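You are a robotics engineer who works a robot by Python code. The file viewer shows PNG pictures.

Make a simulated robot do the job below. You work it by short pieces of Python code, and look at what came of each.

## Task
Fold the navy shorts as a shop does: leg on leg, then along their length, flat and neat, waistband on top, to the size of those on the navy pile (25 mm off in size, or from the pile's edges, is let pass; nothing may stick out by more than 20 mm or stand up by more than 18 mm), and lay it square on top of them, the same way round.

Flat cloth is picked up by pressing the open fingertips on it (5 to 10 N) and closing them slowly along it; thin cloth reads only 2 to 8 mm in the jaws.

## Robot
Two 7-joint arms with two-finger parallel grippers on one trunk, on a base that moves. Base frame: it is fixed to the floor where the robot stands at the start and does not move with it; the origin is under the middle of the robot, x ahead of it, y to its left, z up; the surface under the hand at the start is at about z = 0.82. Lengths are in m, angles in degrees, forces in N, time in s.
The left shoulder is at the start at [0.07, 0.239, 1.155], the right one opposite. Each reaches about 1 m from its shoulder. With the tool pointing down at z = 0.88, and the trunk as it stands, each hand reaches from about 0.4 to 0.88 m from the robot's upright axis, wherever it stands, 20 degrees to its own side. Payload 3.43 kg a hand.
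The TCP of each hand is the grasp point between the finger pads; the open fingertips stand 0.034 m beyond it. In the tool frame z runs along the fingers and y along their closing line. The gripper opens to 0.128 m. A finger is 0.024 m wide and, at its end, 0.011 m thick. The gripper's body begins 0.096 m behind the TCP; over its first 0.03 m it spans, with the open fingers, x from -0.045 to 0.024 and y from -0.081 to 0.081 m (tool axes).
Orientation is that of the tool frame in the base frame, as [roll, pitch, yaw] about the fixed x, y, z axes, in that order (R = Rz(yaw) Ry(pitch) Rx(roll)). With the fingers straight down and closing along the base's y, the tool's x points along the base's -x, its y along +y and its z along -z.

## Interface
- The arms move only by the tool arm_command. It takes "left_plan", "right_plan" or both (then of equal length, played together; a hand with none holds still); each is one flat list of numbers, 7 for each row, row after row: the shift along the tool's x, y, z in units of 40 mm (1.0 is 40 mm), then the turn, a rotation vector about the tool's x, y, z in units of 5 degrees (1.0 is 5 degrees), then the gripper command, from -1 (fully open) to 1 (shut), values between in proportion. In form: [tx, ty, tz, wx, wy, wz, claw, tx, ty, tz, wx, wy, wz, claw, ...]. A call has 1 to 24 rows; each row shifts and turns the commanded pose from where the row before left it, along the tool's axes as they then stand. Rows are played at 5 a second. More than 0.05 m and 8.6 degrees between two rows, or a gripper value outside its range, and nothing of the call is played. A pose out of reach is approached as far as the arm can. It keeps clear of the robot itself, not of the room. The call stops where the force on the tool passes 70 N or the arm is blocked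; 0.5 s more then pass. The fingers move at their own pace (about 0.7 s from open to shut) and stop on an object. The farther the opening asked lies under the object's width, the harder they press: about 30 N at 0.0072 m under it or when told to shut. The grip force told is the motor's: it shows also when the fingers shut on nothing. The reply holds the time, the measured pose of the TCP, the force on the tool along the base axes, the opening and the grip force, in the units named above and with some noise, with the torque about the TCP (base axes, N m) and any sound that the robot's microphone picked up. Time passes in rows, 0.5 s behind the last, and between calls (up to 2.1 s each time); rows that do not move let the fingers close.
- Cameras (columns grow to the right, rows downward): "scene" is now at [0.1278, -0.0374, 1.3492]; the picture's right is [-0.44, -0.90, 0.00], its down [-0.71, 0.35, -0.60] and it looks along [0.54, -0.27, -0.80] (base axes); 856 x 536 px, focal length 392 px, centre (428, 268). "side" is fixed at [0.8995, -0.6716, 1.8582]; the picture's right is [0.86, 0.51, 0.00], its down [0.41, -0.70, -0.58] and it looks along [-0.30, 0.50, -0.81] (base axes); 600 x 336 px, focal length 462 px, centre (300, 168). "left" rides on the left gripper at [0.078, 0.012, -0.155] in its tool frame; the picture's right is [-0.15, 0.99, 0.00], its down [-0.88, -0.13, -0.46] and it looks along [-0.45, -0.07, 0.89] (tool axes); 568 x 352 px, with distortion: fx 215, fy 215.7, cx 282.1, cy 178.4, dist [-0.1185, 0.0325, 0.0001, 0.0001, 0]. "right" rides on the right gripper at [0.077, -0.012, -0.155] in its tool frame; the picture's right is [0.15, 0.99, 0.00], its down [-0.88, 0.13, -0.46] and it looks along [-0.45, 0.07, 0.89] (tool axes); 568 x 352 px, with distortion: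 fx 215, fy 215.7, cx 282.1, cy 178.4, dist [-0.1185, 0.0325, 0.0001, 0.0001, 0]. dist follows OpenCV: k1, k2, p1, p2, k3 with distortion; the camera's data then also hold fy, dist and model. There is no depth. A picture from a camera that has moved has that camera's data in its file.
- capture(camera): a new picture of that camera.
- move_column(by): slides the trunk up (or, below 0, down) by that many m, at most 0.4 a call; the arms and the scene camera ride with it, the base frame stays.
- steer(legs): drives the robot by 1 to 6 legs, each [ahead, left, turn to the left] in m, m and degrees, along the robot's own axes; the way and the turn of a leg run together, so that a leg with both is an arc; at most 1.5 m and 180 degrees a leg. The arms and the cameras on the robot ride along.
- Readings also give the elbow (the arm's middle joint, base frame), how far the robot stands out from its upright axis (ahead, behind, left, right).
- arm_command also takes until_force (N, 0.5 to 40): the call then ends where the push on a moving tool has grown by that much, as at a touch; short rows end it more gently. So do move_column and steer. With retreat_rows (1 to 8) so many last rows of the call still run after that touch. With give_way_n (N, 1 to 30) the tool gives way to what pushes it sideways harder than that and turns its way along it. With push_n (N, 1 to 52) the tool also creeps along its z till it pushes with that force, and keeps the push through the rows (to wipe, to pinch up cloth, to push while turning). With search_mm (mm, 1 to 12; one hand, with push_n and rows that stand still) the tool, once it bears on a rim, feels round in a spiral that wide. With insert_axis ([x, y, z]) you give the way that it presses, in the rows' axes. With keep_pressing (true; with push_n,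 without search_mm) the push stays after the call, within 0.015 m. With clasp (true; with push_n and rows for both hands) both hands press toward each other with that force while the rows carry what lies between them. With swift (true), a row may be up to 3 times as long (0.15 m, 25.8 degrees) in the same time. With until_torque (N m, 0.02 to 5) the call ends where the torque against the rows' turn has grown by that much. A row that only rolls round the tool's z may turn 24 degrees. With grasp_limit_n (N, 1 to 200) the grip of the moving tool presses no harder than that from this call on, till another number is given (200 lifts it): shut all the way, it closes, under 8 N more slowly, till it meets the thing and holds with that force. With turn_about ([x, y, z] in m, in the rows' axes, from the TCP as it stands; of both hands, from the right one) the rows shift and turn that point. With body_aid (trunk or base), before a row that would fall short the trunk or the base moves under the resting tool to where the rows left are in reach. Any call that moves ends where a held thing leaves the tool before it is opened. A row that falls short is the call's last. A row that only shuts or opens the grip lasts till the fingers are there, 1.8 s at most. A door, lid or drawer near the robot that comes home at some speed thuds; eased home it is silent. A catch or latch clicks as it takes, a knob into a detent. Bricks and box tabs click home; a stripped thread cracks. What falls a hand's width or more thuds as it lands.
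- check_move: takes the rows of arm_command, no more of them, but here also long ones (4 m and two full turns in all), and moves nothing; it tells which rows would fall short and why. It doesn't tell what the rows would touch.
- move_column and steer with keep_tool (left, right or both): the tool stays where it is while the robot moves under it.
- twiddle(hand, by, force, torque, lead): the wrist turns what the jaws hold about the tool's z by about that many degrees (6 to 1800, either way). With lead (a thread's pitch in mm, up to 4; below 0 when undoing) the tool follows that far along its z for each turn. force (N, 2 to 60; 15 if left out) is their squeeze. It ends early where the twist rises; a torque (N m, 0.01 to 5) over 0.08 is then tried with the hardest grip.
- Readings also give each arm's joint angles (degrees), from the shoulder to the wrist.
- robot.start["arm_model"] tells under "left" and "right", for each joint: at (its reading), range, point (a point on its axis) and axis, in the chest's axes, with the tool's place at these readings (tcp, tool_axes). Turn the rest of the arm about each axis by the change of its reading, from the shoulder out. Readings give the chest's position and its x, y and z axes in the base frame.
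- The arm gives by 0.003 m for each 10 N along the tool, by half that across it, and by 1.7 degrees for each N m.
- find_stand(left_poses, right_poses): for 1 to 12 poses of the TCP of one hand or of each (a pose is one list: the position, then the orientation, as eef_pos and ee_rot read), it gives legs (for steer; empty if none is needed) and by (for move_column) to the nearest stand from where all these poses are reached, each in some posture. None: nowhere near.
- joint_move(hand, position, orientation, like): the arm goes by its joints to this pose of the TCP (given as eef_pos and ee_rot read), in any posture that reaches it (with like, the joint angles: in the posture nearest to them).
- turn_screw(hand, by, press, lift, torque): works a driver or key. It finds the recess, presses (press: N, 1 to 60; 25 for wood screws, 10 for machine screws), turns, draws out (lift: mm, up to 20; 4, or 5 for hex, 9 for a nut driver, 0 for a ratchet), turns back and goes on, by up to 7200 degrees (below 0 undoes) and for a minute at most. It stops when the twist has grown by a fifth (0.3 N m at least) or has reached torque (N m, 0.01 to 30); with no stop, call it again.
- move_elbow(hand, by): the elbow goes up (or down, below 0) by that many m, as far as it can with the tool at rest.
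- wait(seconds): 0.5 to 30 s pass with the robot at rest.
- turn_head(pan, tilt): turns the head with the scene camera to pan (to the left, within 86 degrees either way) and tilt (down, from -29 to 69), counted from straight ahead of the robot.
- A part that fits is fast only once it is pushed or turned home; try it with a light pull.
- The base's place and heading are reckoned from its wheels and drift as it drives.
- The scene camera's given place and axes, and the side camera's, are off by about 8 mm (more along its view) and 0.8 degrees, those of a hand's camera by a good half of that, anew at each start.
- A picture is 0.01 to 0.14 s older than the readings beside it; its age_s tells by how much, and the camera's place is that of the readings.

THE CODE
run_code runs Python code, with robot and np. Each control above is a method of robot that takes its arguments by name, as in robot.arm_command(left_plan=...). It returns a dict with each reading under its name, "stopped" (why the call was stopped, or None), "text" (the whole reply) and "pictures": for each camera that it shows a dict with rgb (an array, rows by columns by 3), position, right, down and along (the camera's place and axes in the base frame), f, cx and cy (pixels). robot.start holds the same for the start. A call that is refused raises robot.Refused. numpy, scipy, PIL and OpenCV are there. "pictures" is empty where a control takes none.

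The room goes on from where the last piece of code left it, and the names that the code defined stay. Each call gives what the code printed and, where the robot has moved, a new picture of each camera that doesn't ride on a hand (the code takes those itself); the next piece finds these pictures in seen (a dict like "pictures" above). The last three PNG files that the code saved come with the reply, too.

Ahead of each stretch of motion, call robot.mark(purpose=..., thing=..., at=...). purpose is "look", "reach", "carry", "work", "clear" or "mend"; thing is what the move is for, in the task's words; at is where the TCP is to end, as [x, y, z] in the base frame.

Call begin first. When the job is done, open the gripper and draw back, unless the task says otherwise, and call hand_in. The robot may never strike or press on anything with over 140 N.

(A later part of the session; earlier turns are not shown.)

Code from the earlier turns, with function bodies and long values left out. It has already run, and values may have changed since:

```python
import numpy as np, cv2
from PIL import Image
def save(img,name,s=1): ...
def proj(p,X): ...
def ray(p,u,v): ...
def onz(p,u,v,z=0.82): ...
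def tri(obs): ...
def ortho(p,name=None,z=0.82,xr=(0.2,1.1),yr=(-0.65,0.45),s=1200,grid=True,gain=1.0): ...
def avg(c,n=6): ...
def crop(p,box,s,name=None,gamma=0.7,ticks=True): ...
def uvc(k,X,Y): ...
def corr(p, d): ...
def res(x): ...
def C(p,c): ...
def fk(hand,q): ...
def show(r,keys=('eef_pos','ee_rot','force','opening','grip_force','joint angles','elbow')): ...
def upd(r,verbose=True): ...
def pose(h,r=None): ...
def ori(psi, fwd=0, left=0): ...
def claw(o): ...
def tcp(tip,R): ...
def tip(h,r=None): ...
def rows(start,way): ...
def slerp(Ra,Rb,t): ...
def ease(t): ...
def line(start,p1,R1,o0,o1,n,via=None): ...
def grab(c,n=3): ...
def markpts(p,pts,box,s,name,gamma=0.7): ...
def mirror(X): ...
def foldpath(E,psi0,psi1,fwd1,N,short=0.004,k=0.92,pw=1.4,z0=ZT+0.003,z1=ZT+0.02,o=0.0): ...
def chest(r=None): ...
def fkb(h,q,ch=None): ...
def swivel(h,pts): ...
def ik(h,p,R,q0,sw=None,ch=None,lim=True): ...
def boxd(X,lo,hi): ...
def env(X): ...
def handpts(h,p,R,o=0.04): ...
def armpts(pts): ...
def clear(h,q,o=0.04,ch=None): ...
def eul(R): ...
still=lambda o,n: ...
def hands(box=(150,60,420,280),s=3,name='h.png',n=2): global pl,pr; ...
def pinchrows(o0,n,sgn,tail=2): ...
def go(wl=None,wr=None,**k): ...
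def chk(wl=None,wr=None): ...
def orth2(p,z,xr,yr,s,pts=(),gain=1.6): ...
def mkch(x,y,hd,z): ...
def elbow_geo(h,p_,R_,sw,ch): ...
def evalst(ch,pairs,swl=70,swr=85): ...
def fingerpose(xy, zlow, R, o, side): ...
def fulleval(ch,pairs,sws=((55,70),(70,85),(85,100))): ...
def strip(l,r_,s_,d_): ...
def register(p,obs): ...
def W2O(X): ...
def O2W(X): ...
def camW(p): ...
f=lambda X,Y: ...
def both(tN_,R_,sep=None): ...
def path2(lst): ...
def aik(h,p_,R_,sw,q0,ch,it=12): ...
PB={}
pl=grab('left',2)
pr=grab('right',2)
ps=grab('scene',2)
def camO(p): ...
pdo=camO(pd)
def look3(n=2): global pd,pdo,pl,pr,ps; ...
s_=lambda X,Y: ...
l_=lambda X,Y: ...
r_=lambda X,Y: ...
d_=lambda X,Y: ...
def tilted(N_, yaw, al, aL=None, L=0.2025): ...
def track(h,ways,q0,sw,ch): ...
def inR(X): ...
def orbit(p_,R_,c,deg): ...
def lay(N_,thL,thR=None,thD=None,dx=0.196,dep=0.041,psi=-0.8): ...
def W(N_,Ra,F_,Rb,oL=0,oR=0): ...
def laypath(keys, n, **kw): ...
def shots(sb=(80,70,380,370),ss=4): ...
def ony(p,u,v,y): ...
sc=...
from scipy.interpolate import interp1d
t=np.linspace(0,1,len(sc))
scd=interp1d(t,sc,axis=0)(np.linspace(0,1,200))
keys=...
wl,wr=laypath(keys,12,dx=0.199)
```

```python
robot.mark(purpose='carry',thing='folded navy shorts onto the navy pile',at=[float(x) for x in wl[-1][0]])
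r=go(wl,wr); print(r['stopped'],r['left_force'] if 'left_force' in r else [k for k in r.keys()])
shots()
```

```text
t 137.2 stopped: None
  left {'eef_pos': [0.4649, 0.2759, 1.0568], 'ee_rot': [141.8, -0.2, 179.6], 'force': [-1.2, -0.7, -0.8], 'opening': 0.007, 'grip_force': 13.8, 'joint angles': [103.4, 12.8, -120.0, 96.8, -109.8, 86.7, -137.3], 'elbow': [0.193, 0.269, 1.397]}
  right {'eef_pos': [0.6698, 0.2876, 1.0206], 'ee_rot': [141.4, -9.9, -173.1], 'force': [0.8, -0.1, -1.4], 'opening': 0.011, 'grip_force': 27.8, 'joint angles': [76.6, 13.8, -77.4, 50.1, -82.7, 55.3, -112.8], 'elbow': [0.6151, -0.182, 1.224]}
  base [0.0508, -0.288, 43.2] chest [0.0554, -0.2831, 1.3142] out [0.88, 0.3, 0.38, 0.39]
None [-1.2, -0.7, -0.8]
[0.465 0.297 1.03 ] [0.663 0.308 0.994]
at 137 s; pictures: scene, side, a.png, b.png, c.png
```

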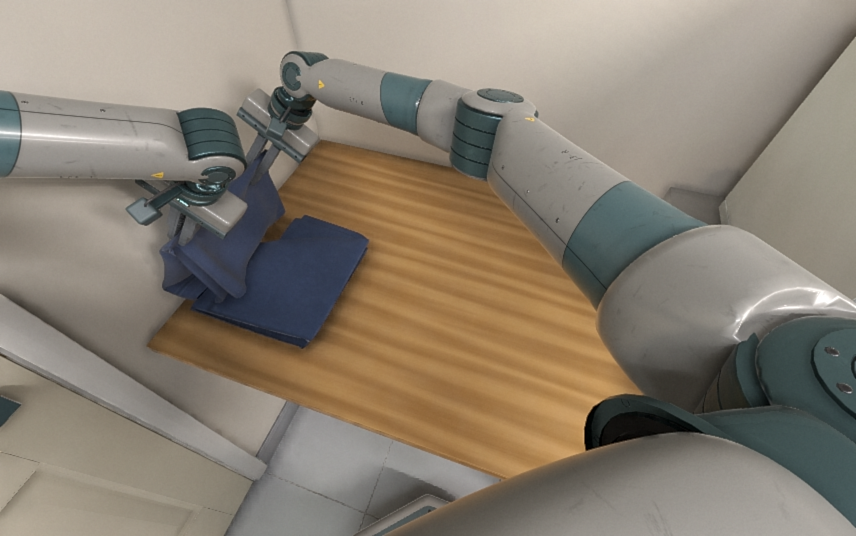

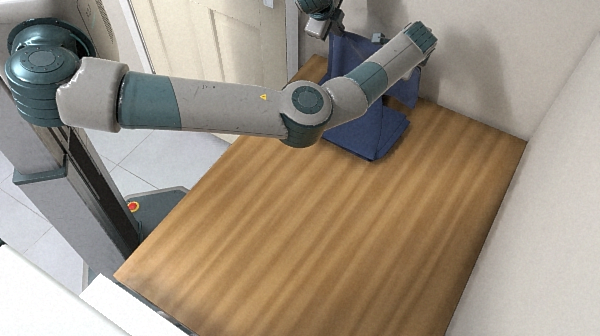

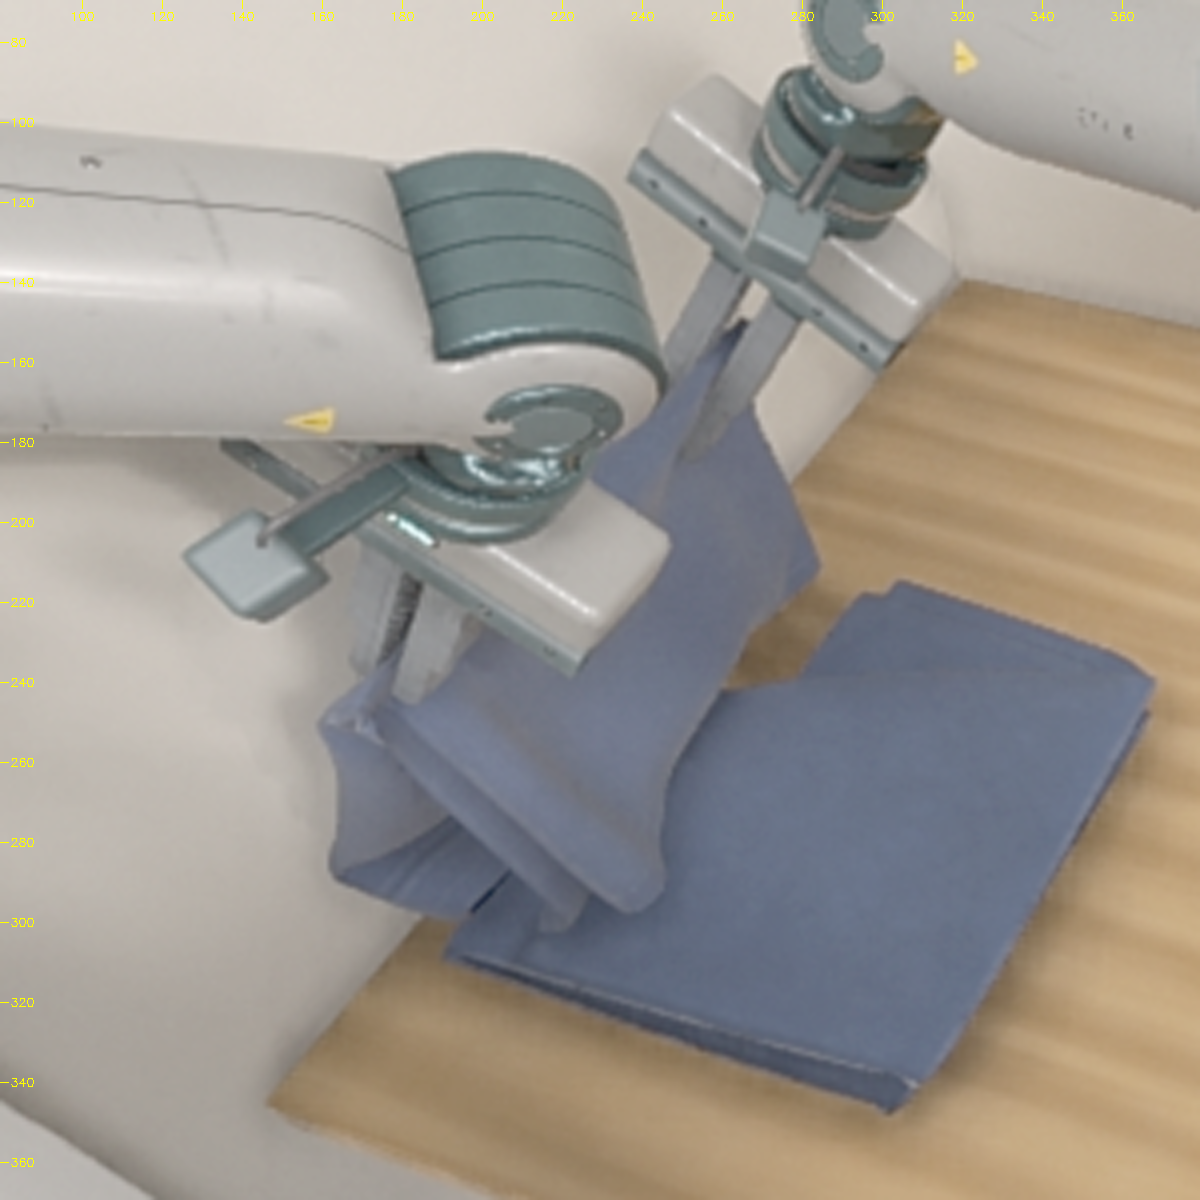

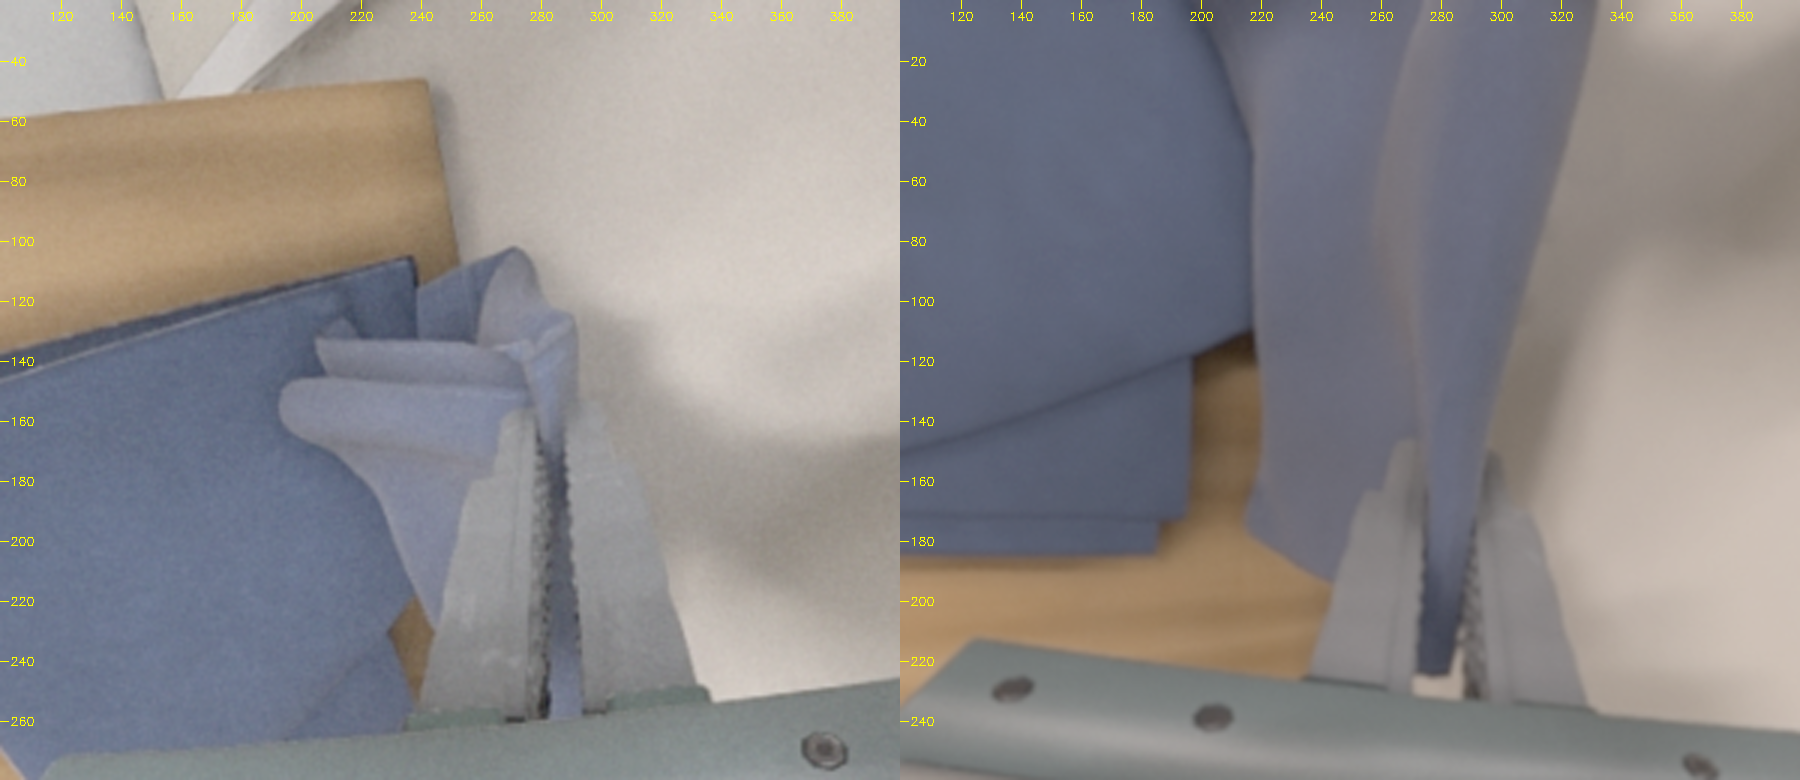

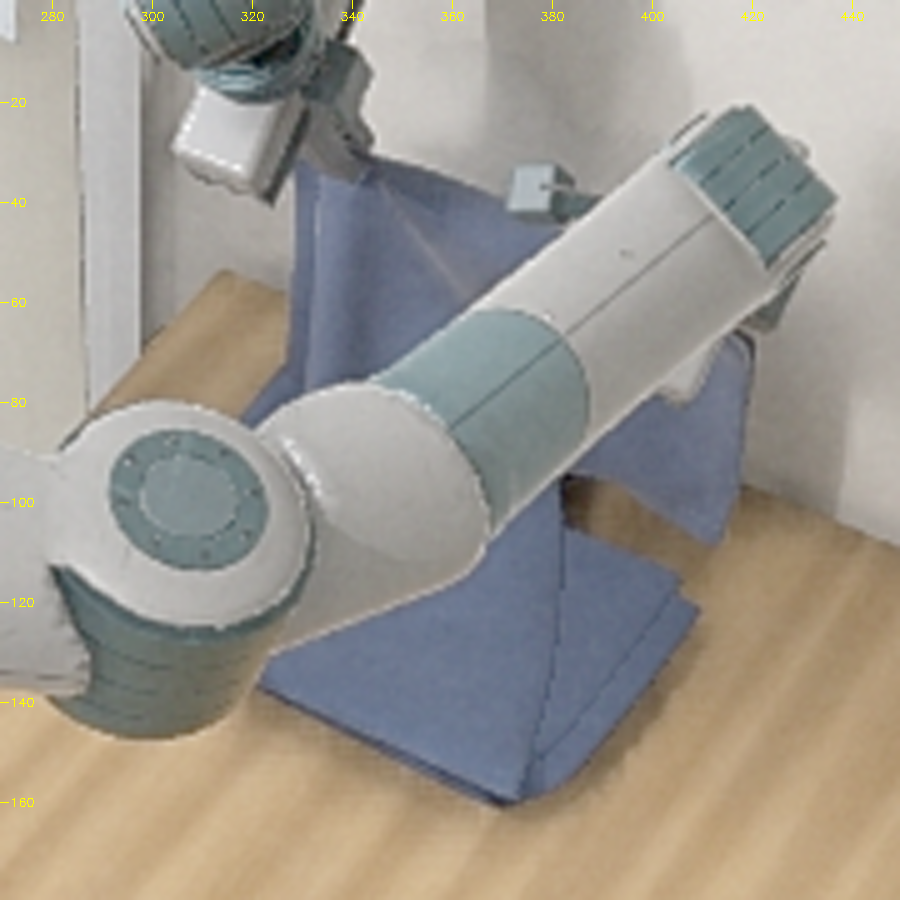

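```python
look3(5)
crop(ps,(150,225,270,320),10,'a.png',0.5)
crop(pl,(180,90,310,200),10,'b.png',0.55)
print('inner corner',tri([(ps,214,302),(pl,214,126)]))
print('inner bend',tri([(ps,222,302),(pl,205,133)]))
print('flute end',tri([(ps,238,297.5),(pl,194,149)]))
print('far hem',tri([(pdo,413.5,108.5),(ps,284.5,211.5)]))
print('knee',tri([(ps,161.5,287),(pl,271,102)]))
print('band near',tri([(ps,196,299),(pl,239,116)]))
```

```text
inner corner (array([0.443, 0.302, 0.854]), [array([ 0.1, -0.1]), array([ 0. , -0.1])])
inner bend (array([0.448, 0.286, 0.855]), [array([ 0.4, -0.3]), array([ 0.1, -0.7])])
flute end (array([0.467, 0.263, 0.854]), [array([ 0.1, -0.1]), array([-0. , -0.1])])
far hem (array([0.722, 0.307, 0.843]), [array([-0.,  0.]), array([-0., -0.])])
knee (array([0.425, 0.385, 0.897]), [array([ 0.4, -0.1]), array([ 0.2, -0.3])])
band near (array([0.443, 0.352, 0.842]), [array([-0.5,  0.2]), array([-0.2,  0.6])])
at 137 s; pictures: a.png, b.png
```

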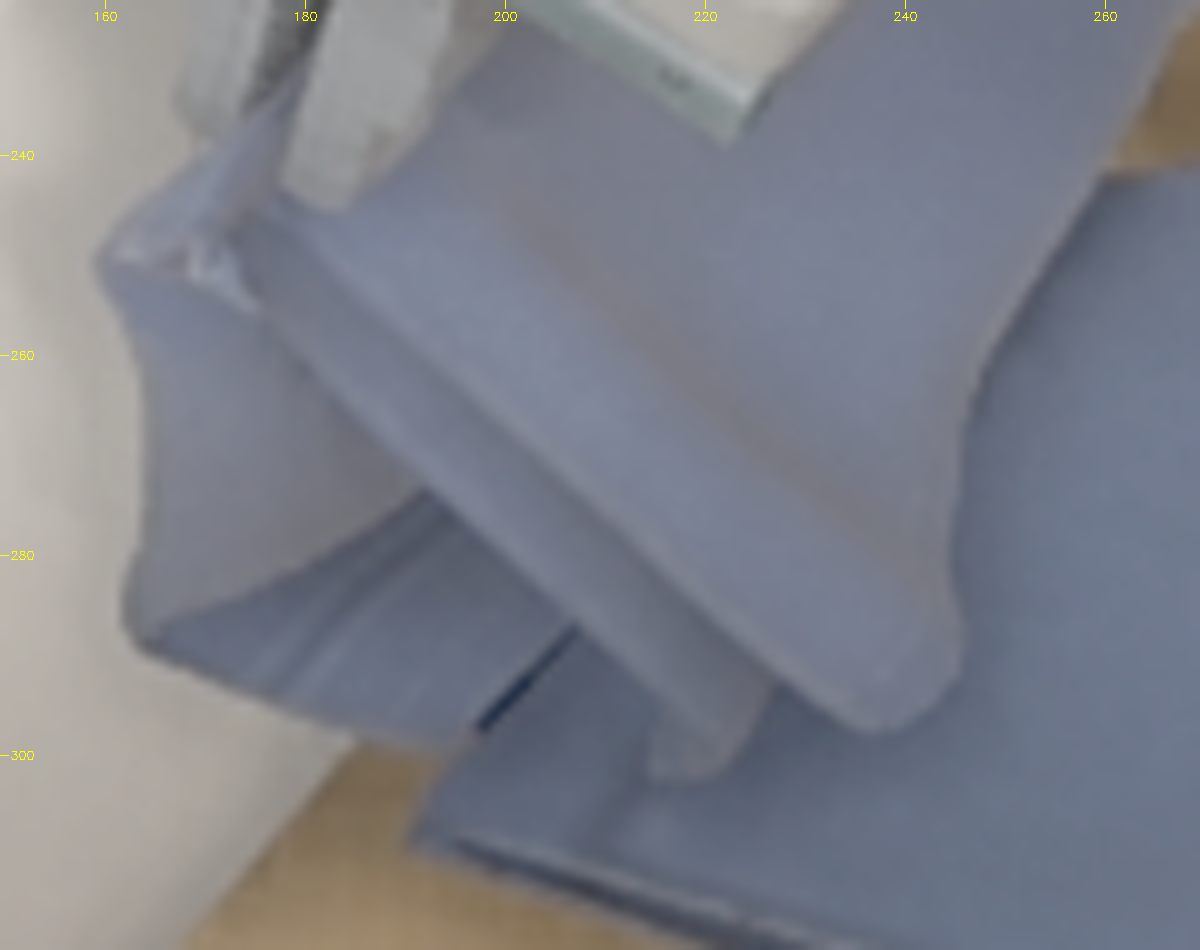

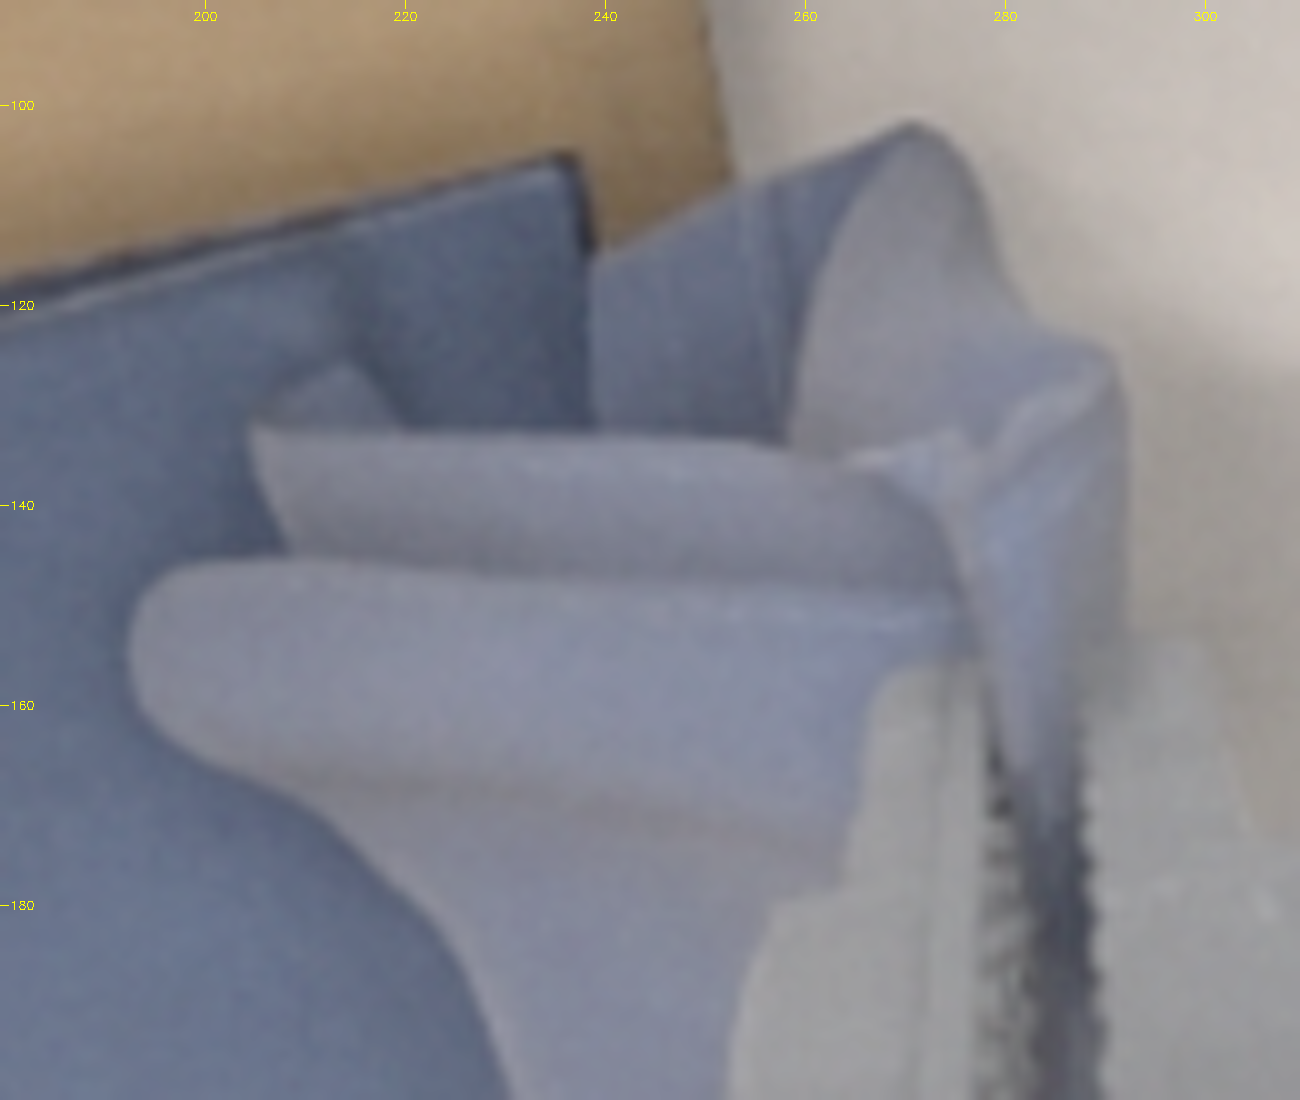

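```python
K2=[[0.464,0.297,1.03,38,38,24],[0.464,0.27,1.019,40,41,28],[0.464,0.24,1.003,42,44,34],[0.463,0.205,0.978,45,48,43],[0.463,0.172,0.946,48,52,53]]
K3=[[0.463,0.172,0.946,48,52,53],[0.463,0.135,0.905,50,56,66],[0.463,0.112,0.878,50,58,78],[0.463,0.10,0.866,50,60,86]]
wl,wr=laypath(K2,13,dx=0.199); wl3,wr3=laypath(K3,10,dx=0.199)
chk(wl+wl3,wr+wr3)
print(wl3[-1][0],wr3[-1][0])
# lowest points of the hands at the end
for (p,R,o),nm in ((wl3[-1],'L'),(wr3[-1],'R')):
    pts=np.array([[x,y,-0.096] for x in(-0.045,0.024) for y in(-0.081,0.081)]+[[x,y,0.034] for x in(-0.012,0.012) for y in(-0.016,0.016)])
    print(nm,np.round(p+R.apply(pts),3))
```

```text
every row is in reach
[0.463 0.074 0.888] [0.669 0.11  0.88 ]
L [[ 0.507 -0.052  0.887]
 [ 0.509  0.052  1.011]
 [ 0.438 -0.051  0.888]
 [ 0.44   0.053  1.012]
 [ 0.475  0.09   0.854]
 [ 0.475  0.11   0.878]
 [ 0.451  0.09   0.854]
 [ 0.451  0.11   0.878]]
R [[ 0.732 -0.004  0.851]
 [ 0.734  0.077  0.992]
 [ 0.664 -0.016  0.859]
 [ 0.667  0.065  1.   ]
 [ 0.674  0.133  0.848]
 [ 0.674  0.149  0.876]
 [ 0.65   0.129  0.851]
 [ 0.65   0.145  0.878]]
at 137 s; pictures: scene, side
```

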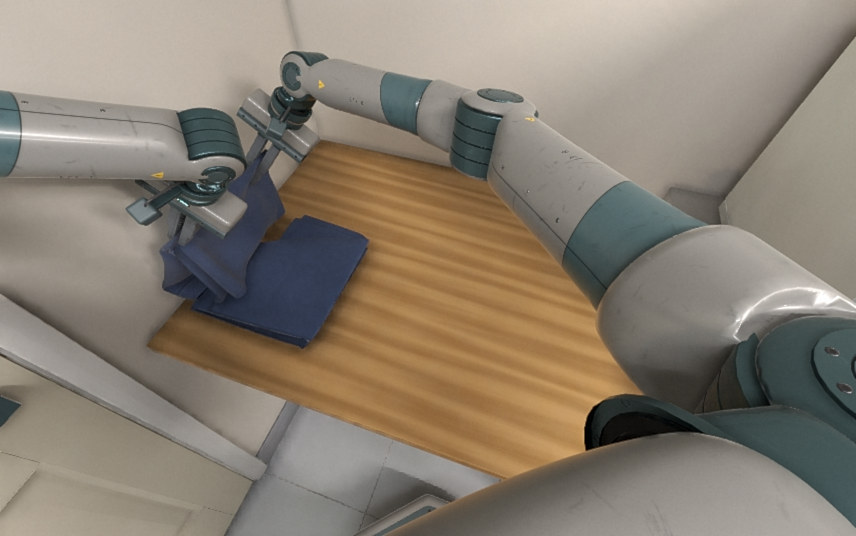

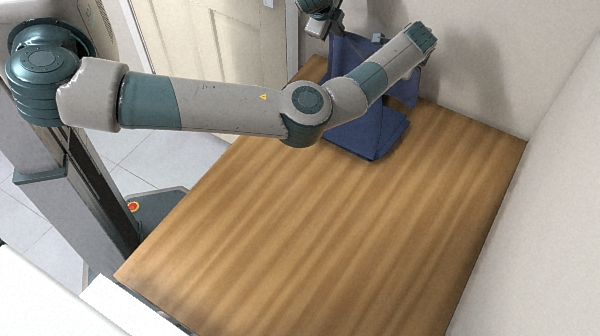

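```python
robot.mark(purpose='carry',thing='folded navy shorts onto the navy pile',at=[float(x) for x in wl[-1][0]])
r=go(wl,wr)
shots(sb=(120,130,420,380),ss=4)
```

```text
t 141.4 stopped: None
  left {'eef_pos': [0.4633, 0.1464, 0.9685], 'ee_rot': [131.9, -0.6, 179.5], 'force': [-1.2, -1.1, -0.2], 'opening': 0.007, 'grip_force': 13.5, 'joint angles': [94.0, -4.3, -125.1, 98.2, -114.5, 97.3, -116.1], 'elbow': [0.287, 0.184, 1.325]}
  right {'eef_pos': [0.6695, 0.1765, 0.9412], 'ee_rot': [127.3, -7.9, -171.1], 'force': [0.7, -0.3, -1.3], 'opening': 0.0103, 'grip_force': 25.0, 'joint angles': [60.4, 33.0, -73.4, 76.0, -85.0, 35.9, -117.2], 'elbow': [0.649, -0.337, 1.137]}
  base [0.0508, -0.288, 43.2] chest [0.0559, -0.2847, 1.3142] out [0.8, 0.3, 0.3, 0.53]
[0.463 0.172 0.946] [0.663 0.203 0.921]
at 141 s; pictures: scene, side, a.png, b.png, c.png
```

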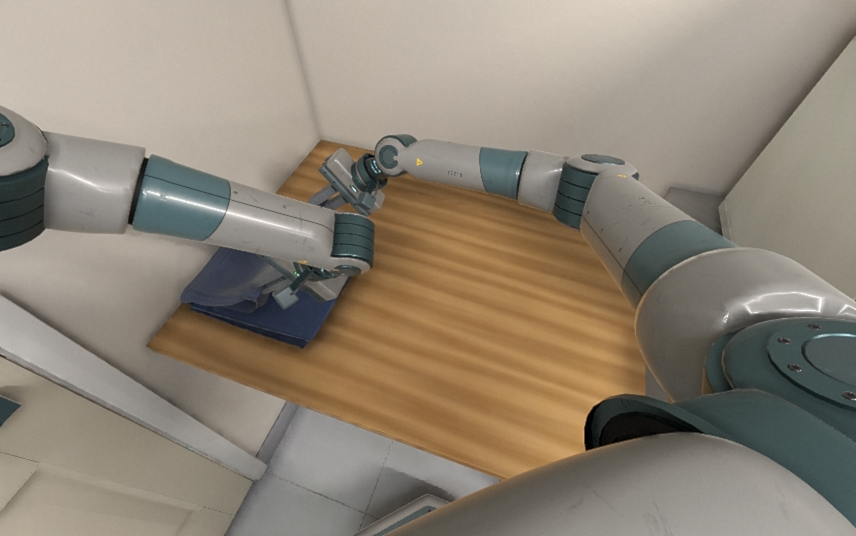

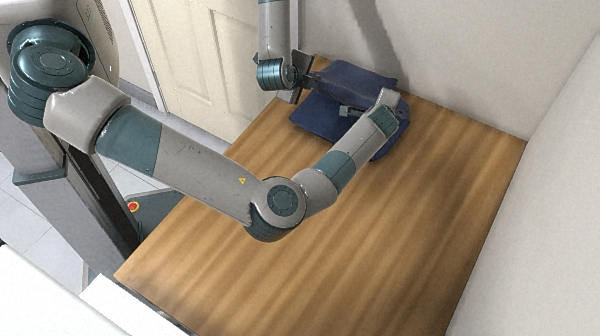

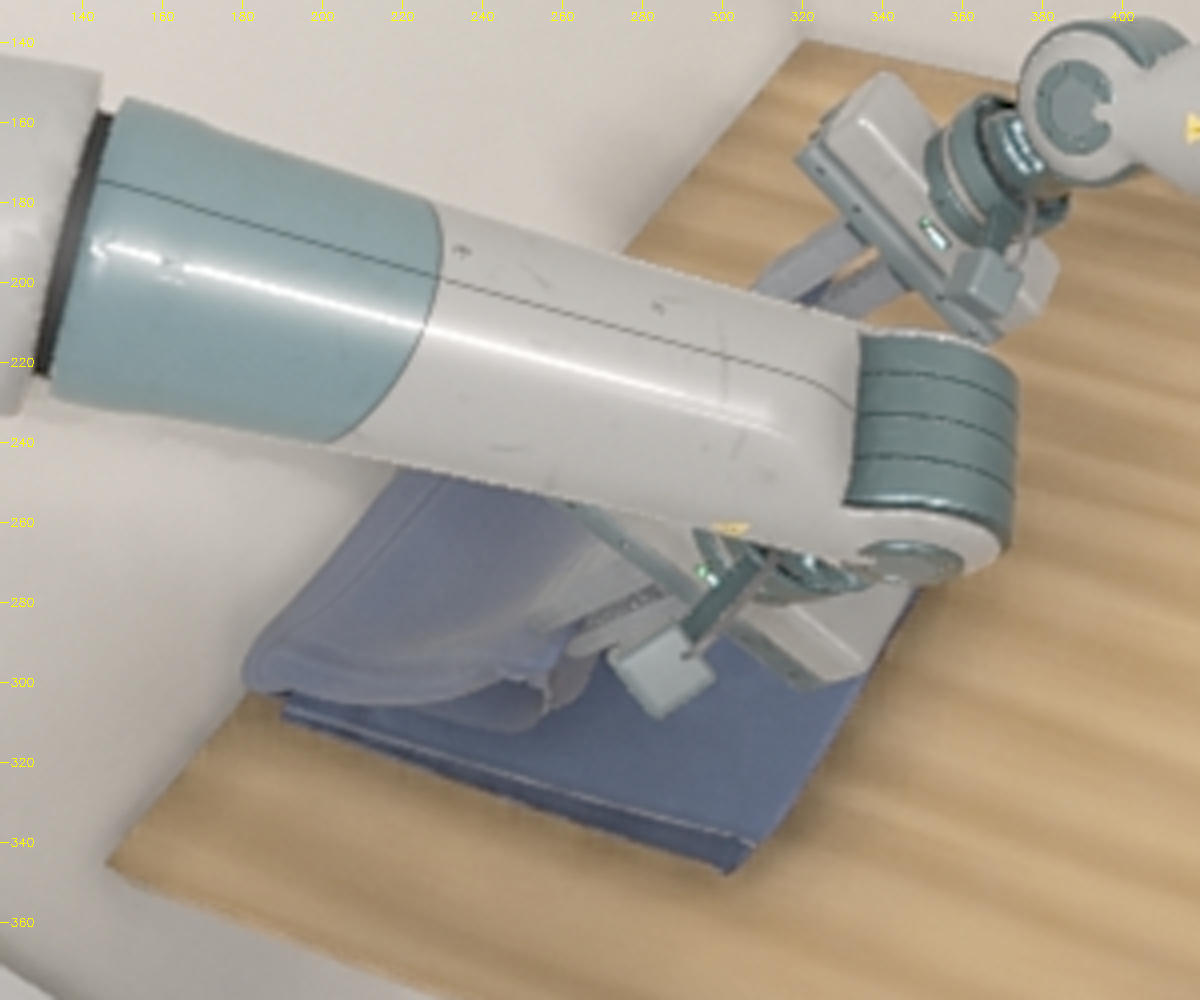

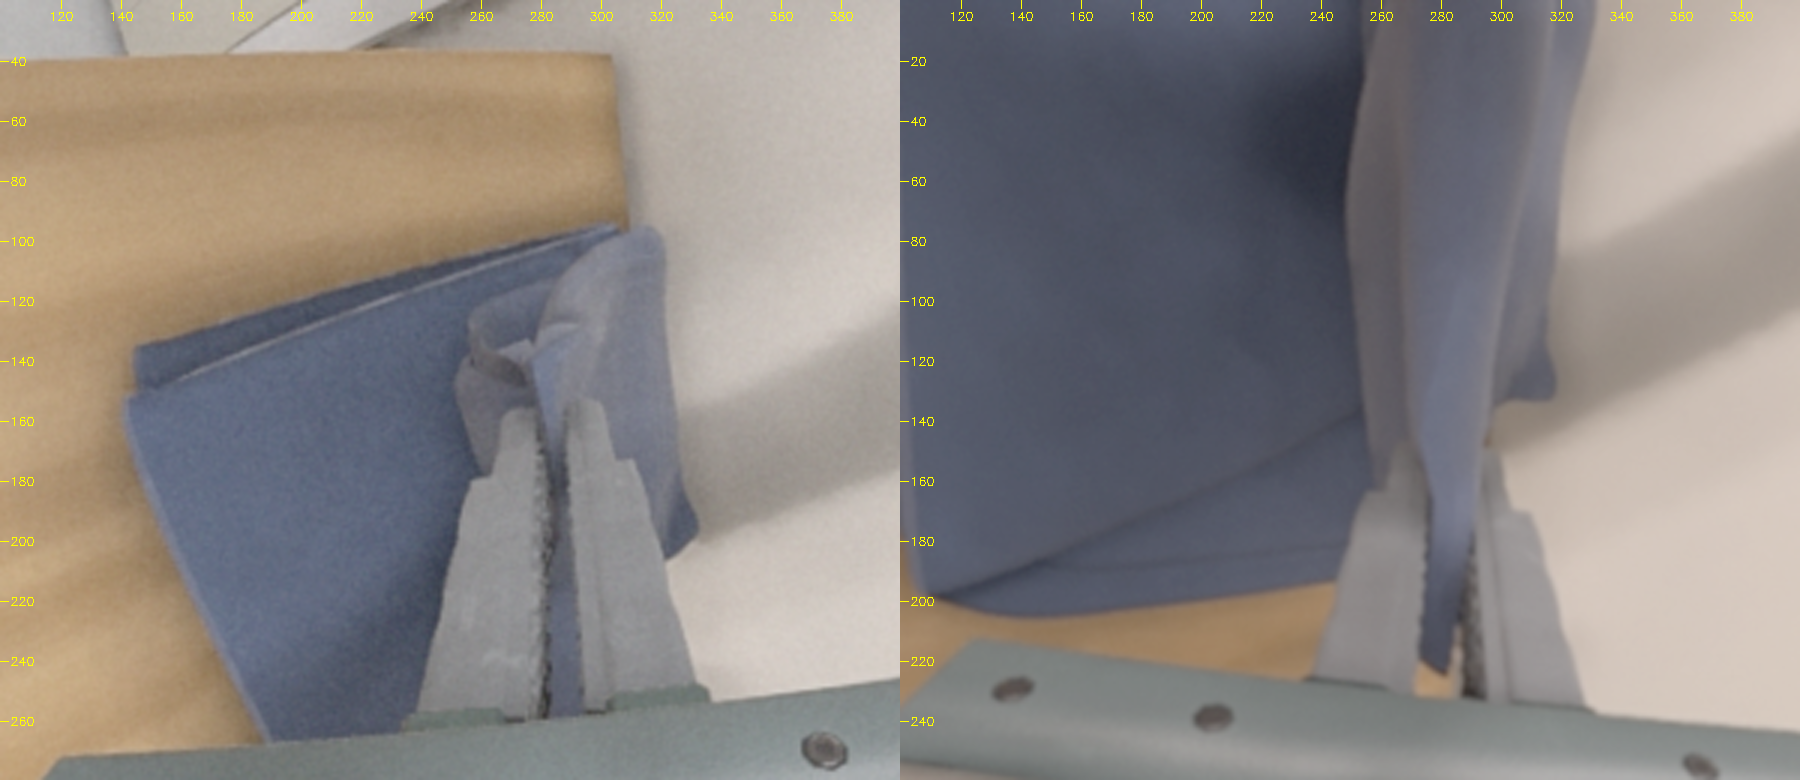

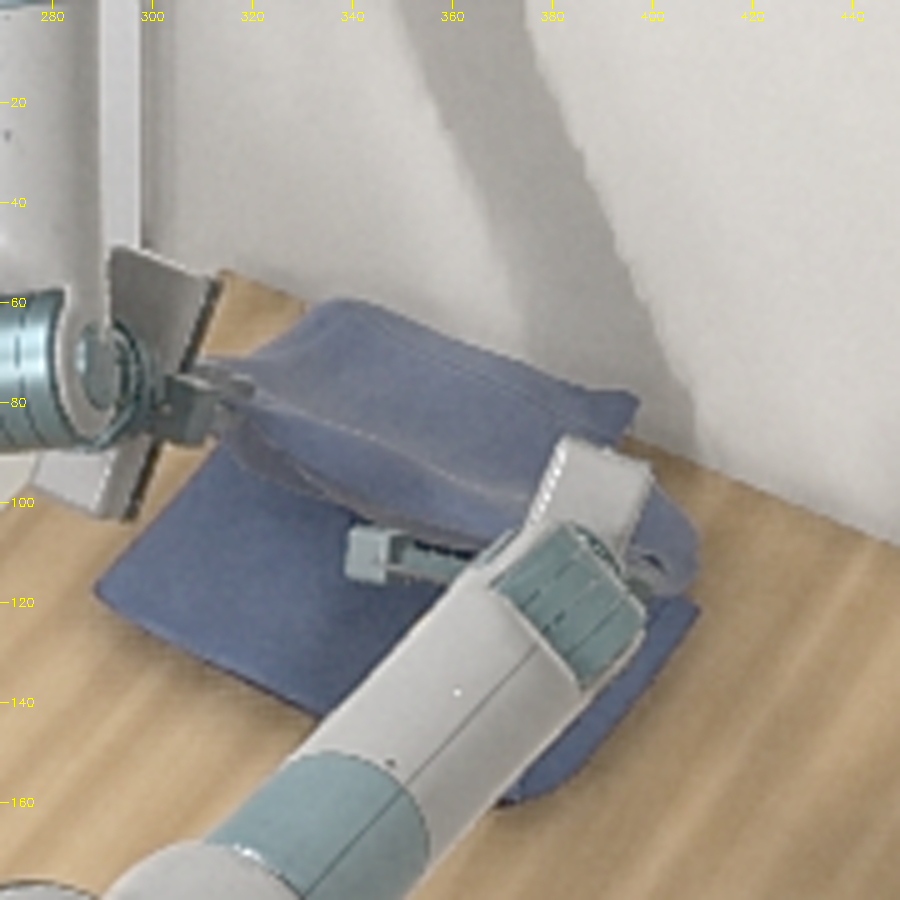

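```python
look3(5)
crop(ps,(170,240,290,325),10,'a.png',0.5)
crop(pl,(235,80,345,215),8,'b.png',0.55)
crop(pdo,(305,50,420,130),10,'c.png',0.5)
print('band near end',tri([(ps,180,297),(pl,318,96),(pdo,337,59.5)]))
print('band far end',tri([(pl,332,196),(pr,318,130),(pdo,397.5,80)]))
print('leg bend near',tri([(ps,252,312),(pl,257,122)]))
```

```text
band near end (array([0.432, 0.37 , 0.855]), [array([0.8, 0.8]), array([0.2, 0.1]), array([ 0.3, -0.5])])
band far end (array([0.636, 0.375, 0.865]), [array([-0.4,  0.3]), array([-1.2,  0.5]), array([-0.2, -1.1])])
leg bend near (array([0.425, 0.182, 0.905]), [array([-0.2, -0.4]), array([-0.7, -0.3])])
at 141 s; pictures: a.png, b.png, c.png
```

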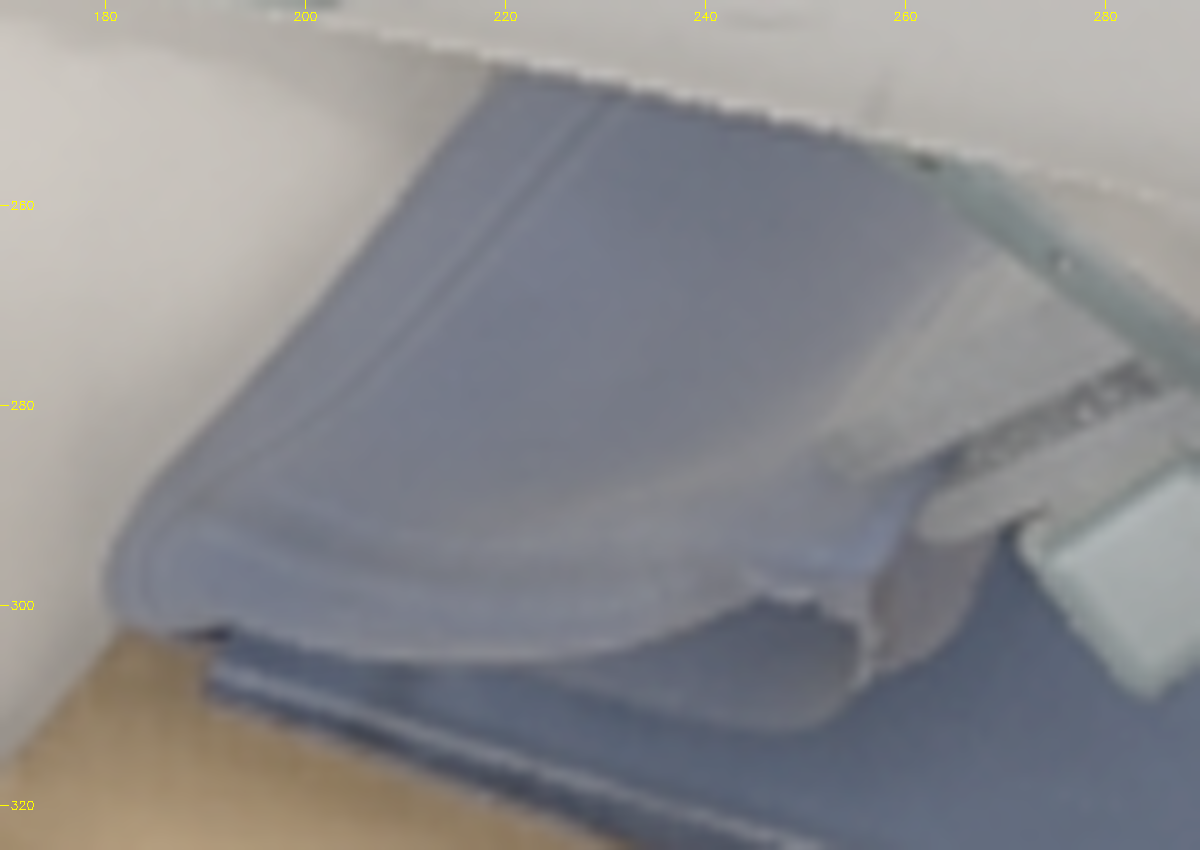

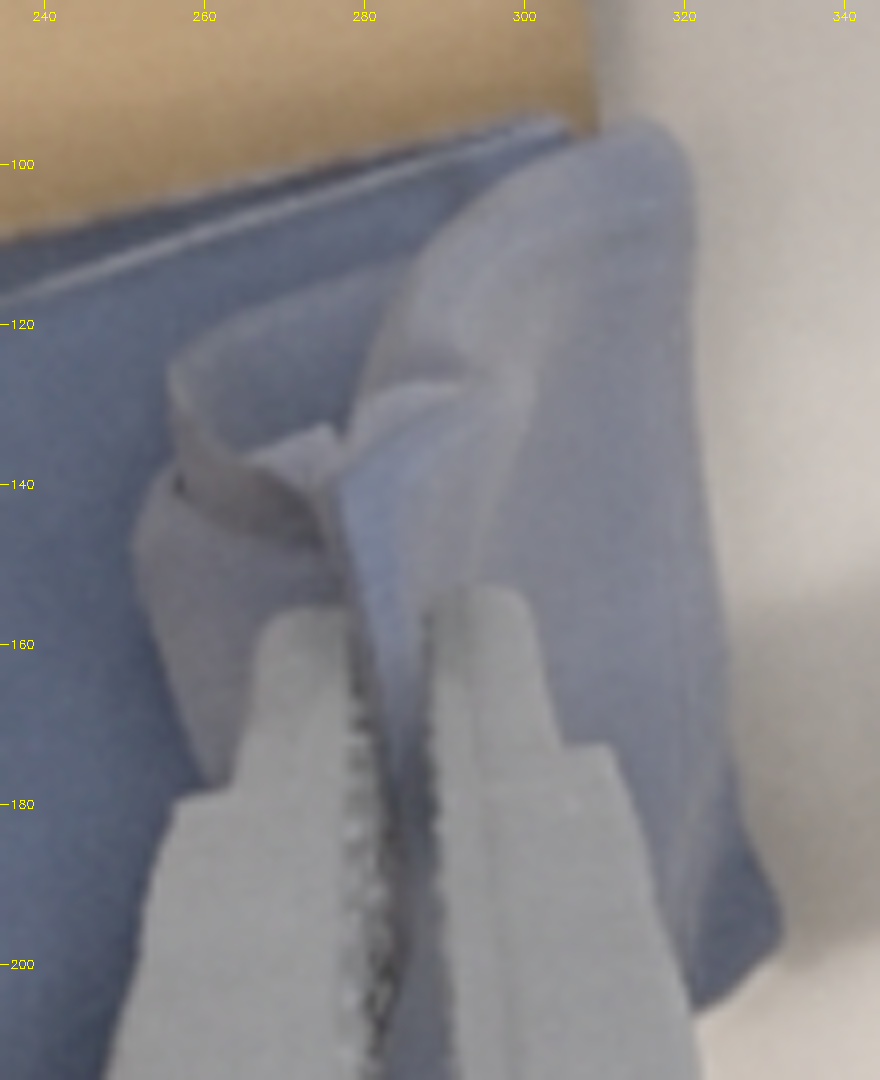

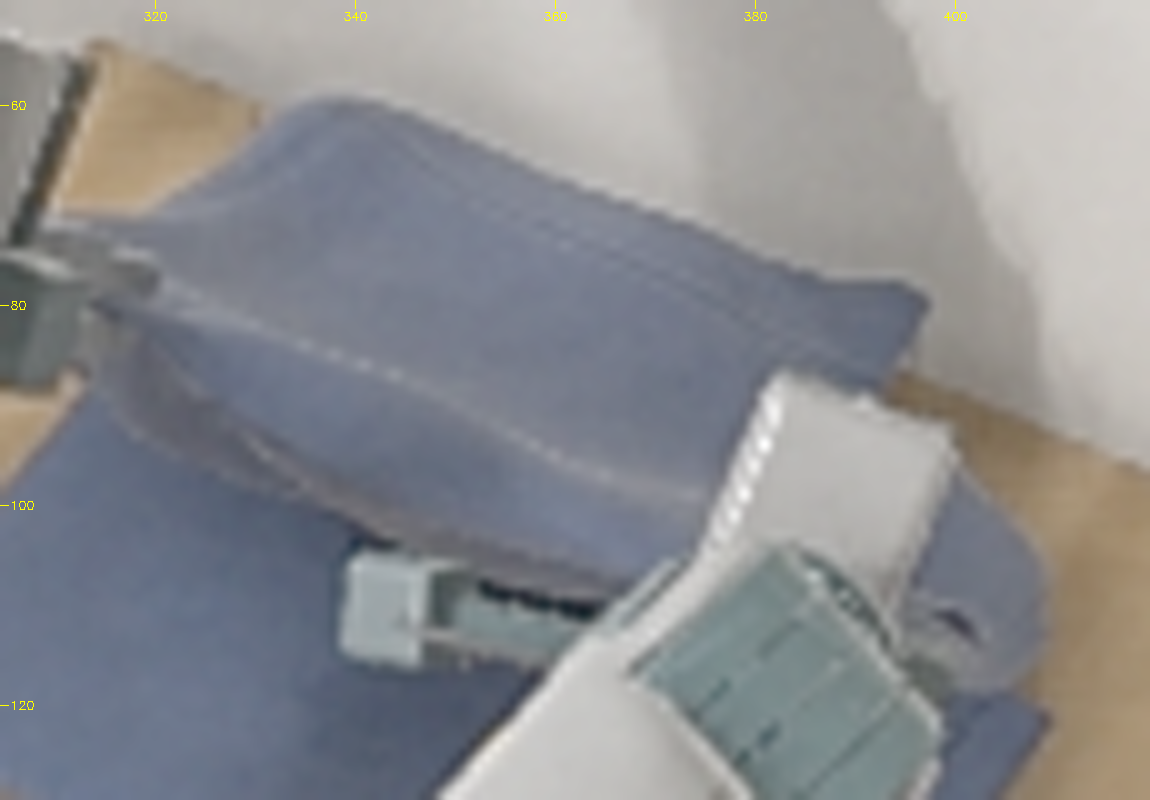

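```python
K3=[[0.463,0.172,0.946,48,52,53],[0.463,0.135,0.906,50,56,66],[0.462,0.112,0.880,50,58,78],[0.462,0.098,0.867,50,60,86]]
wl,wr=laypath(K3,11,dx=0.199)
robot.mark(purpose='carry',thing='folded navy shorts onto the navy pile',at=[float(x) for x in wl[-1][0]])
r=go(wl,wr)
look3(4)
crop(ps,(160,180,400,370),5,'a.png',0.5)
Image.fromarray(np.hstack([crop(pl,(160,20,420,280),3,gamma=.55),crop(pr,(160,0,420,260),3,gamma=.55)])).save('b.png')
crop(pdo,(275,45,425,175),7,'c.png',0.5)
print(tip('left'),tip('right'))
```

```text
t 144.1 stopped: None
  left {'eef_pos': [0.461, 0.0724, 0.8892], 'ee_rot': [129.8, -0.5, 179.7], 'force': [-0.8, 0.8, 1.0], 'opening': 0.007, 'grip_force': 13.6, 'joint angles': [83.9, -14.2, -129.3, 90.4, -116.3, 99.7, -109.6], 'elbow': [0.32, 0.118, 1.251]}
  right {'eef_pos': [0.6675, 0.1103, 0.8828], 'ee_rot': [119.0, -6.6, -169.7], 'force': [0.5, 3.4, 2.0], 'opening': 0.0101, 'grip_force': 25.5, 'joint angles': [45.6, 38.2, -63.7, 78.8, -74.1, 29.8, -139.4], 'elbow': [0.623, -0.409, 1.077]}
  base [0.0508, -0.2879, 43.2] chest [0.0553, -0.2853, 1.3143] out [0.75, 0.3, 0.31, 0.57]
[0.461 0.099 0.867] [0.66  0.139 0.866]
at 144 s; pictures: scene, side, a.png, b.png, c.png
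```

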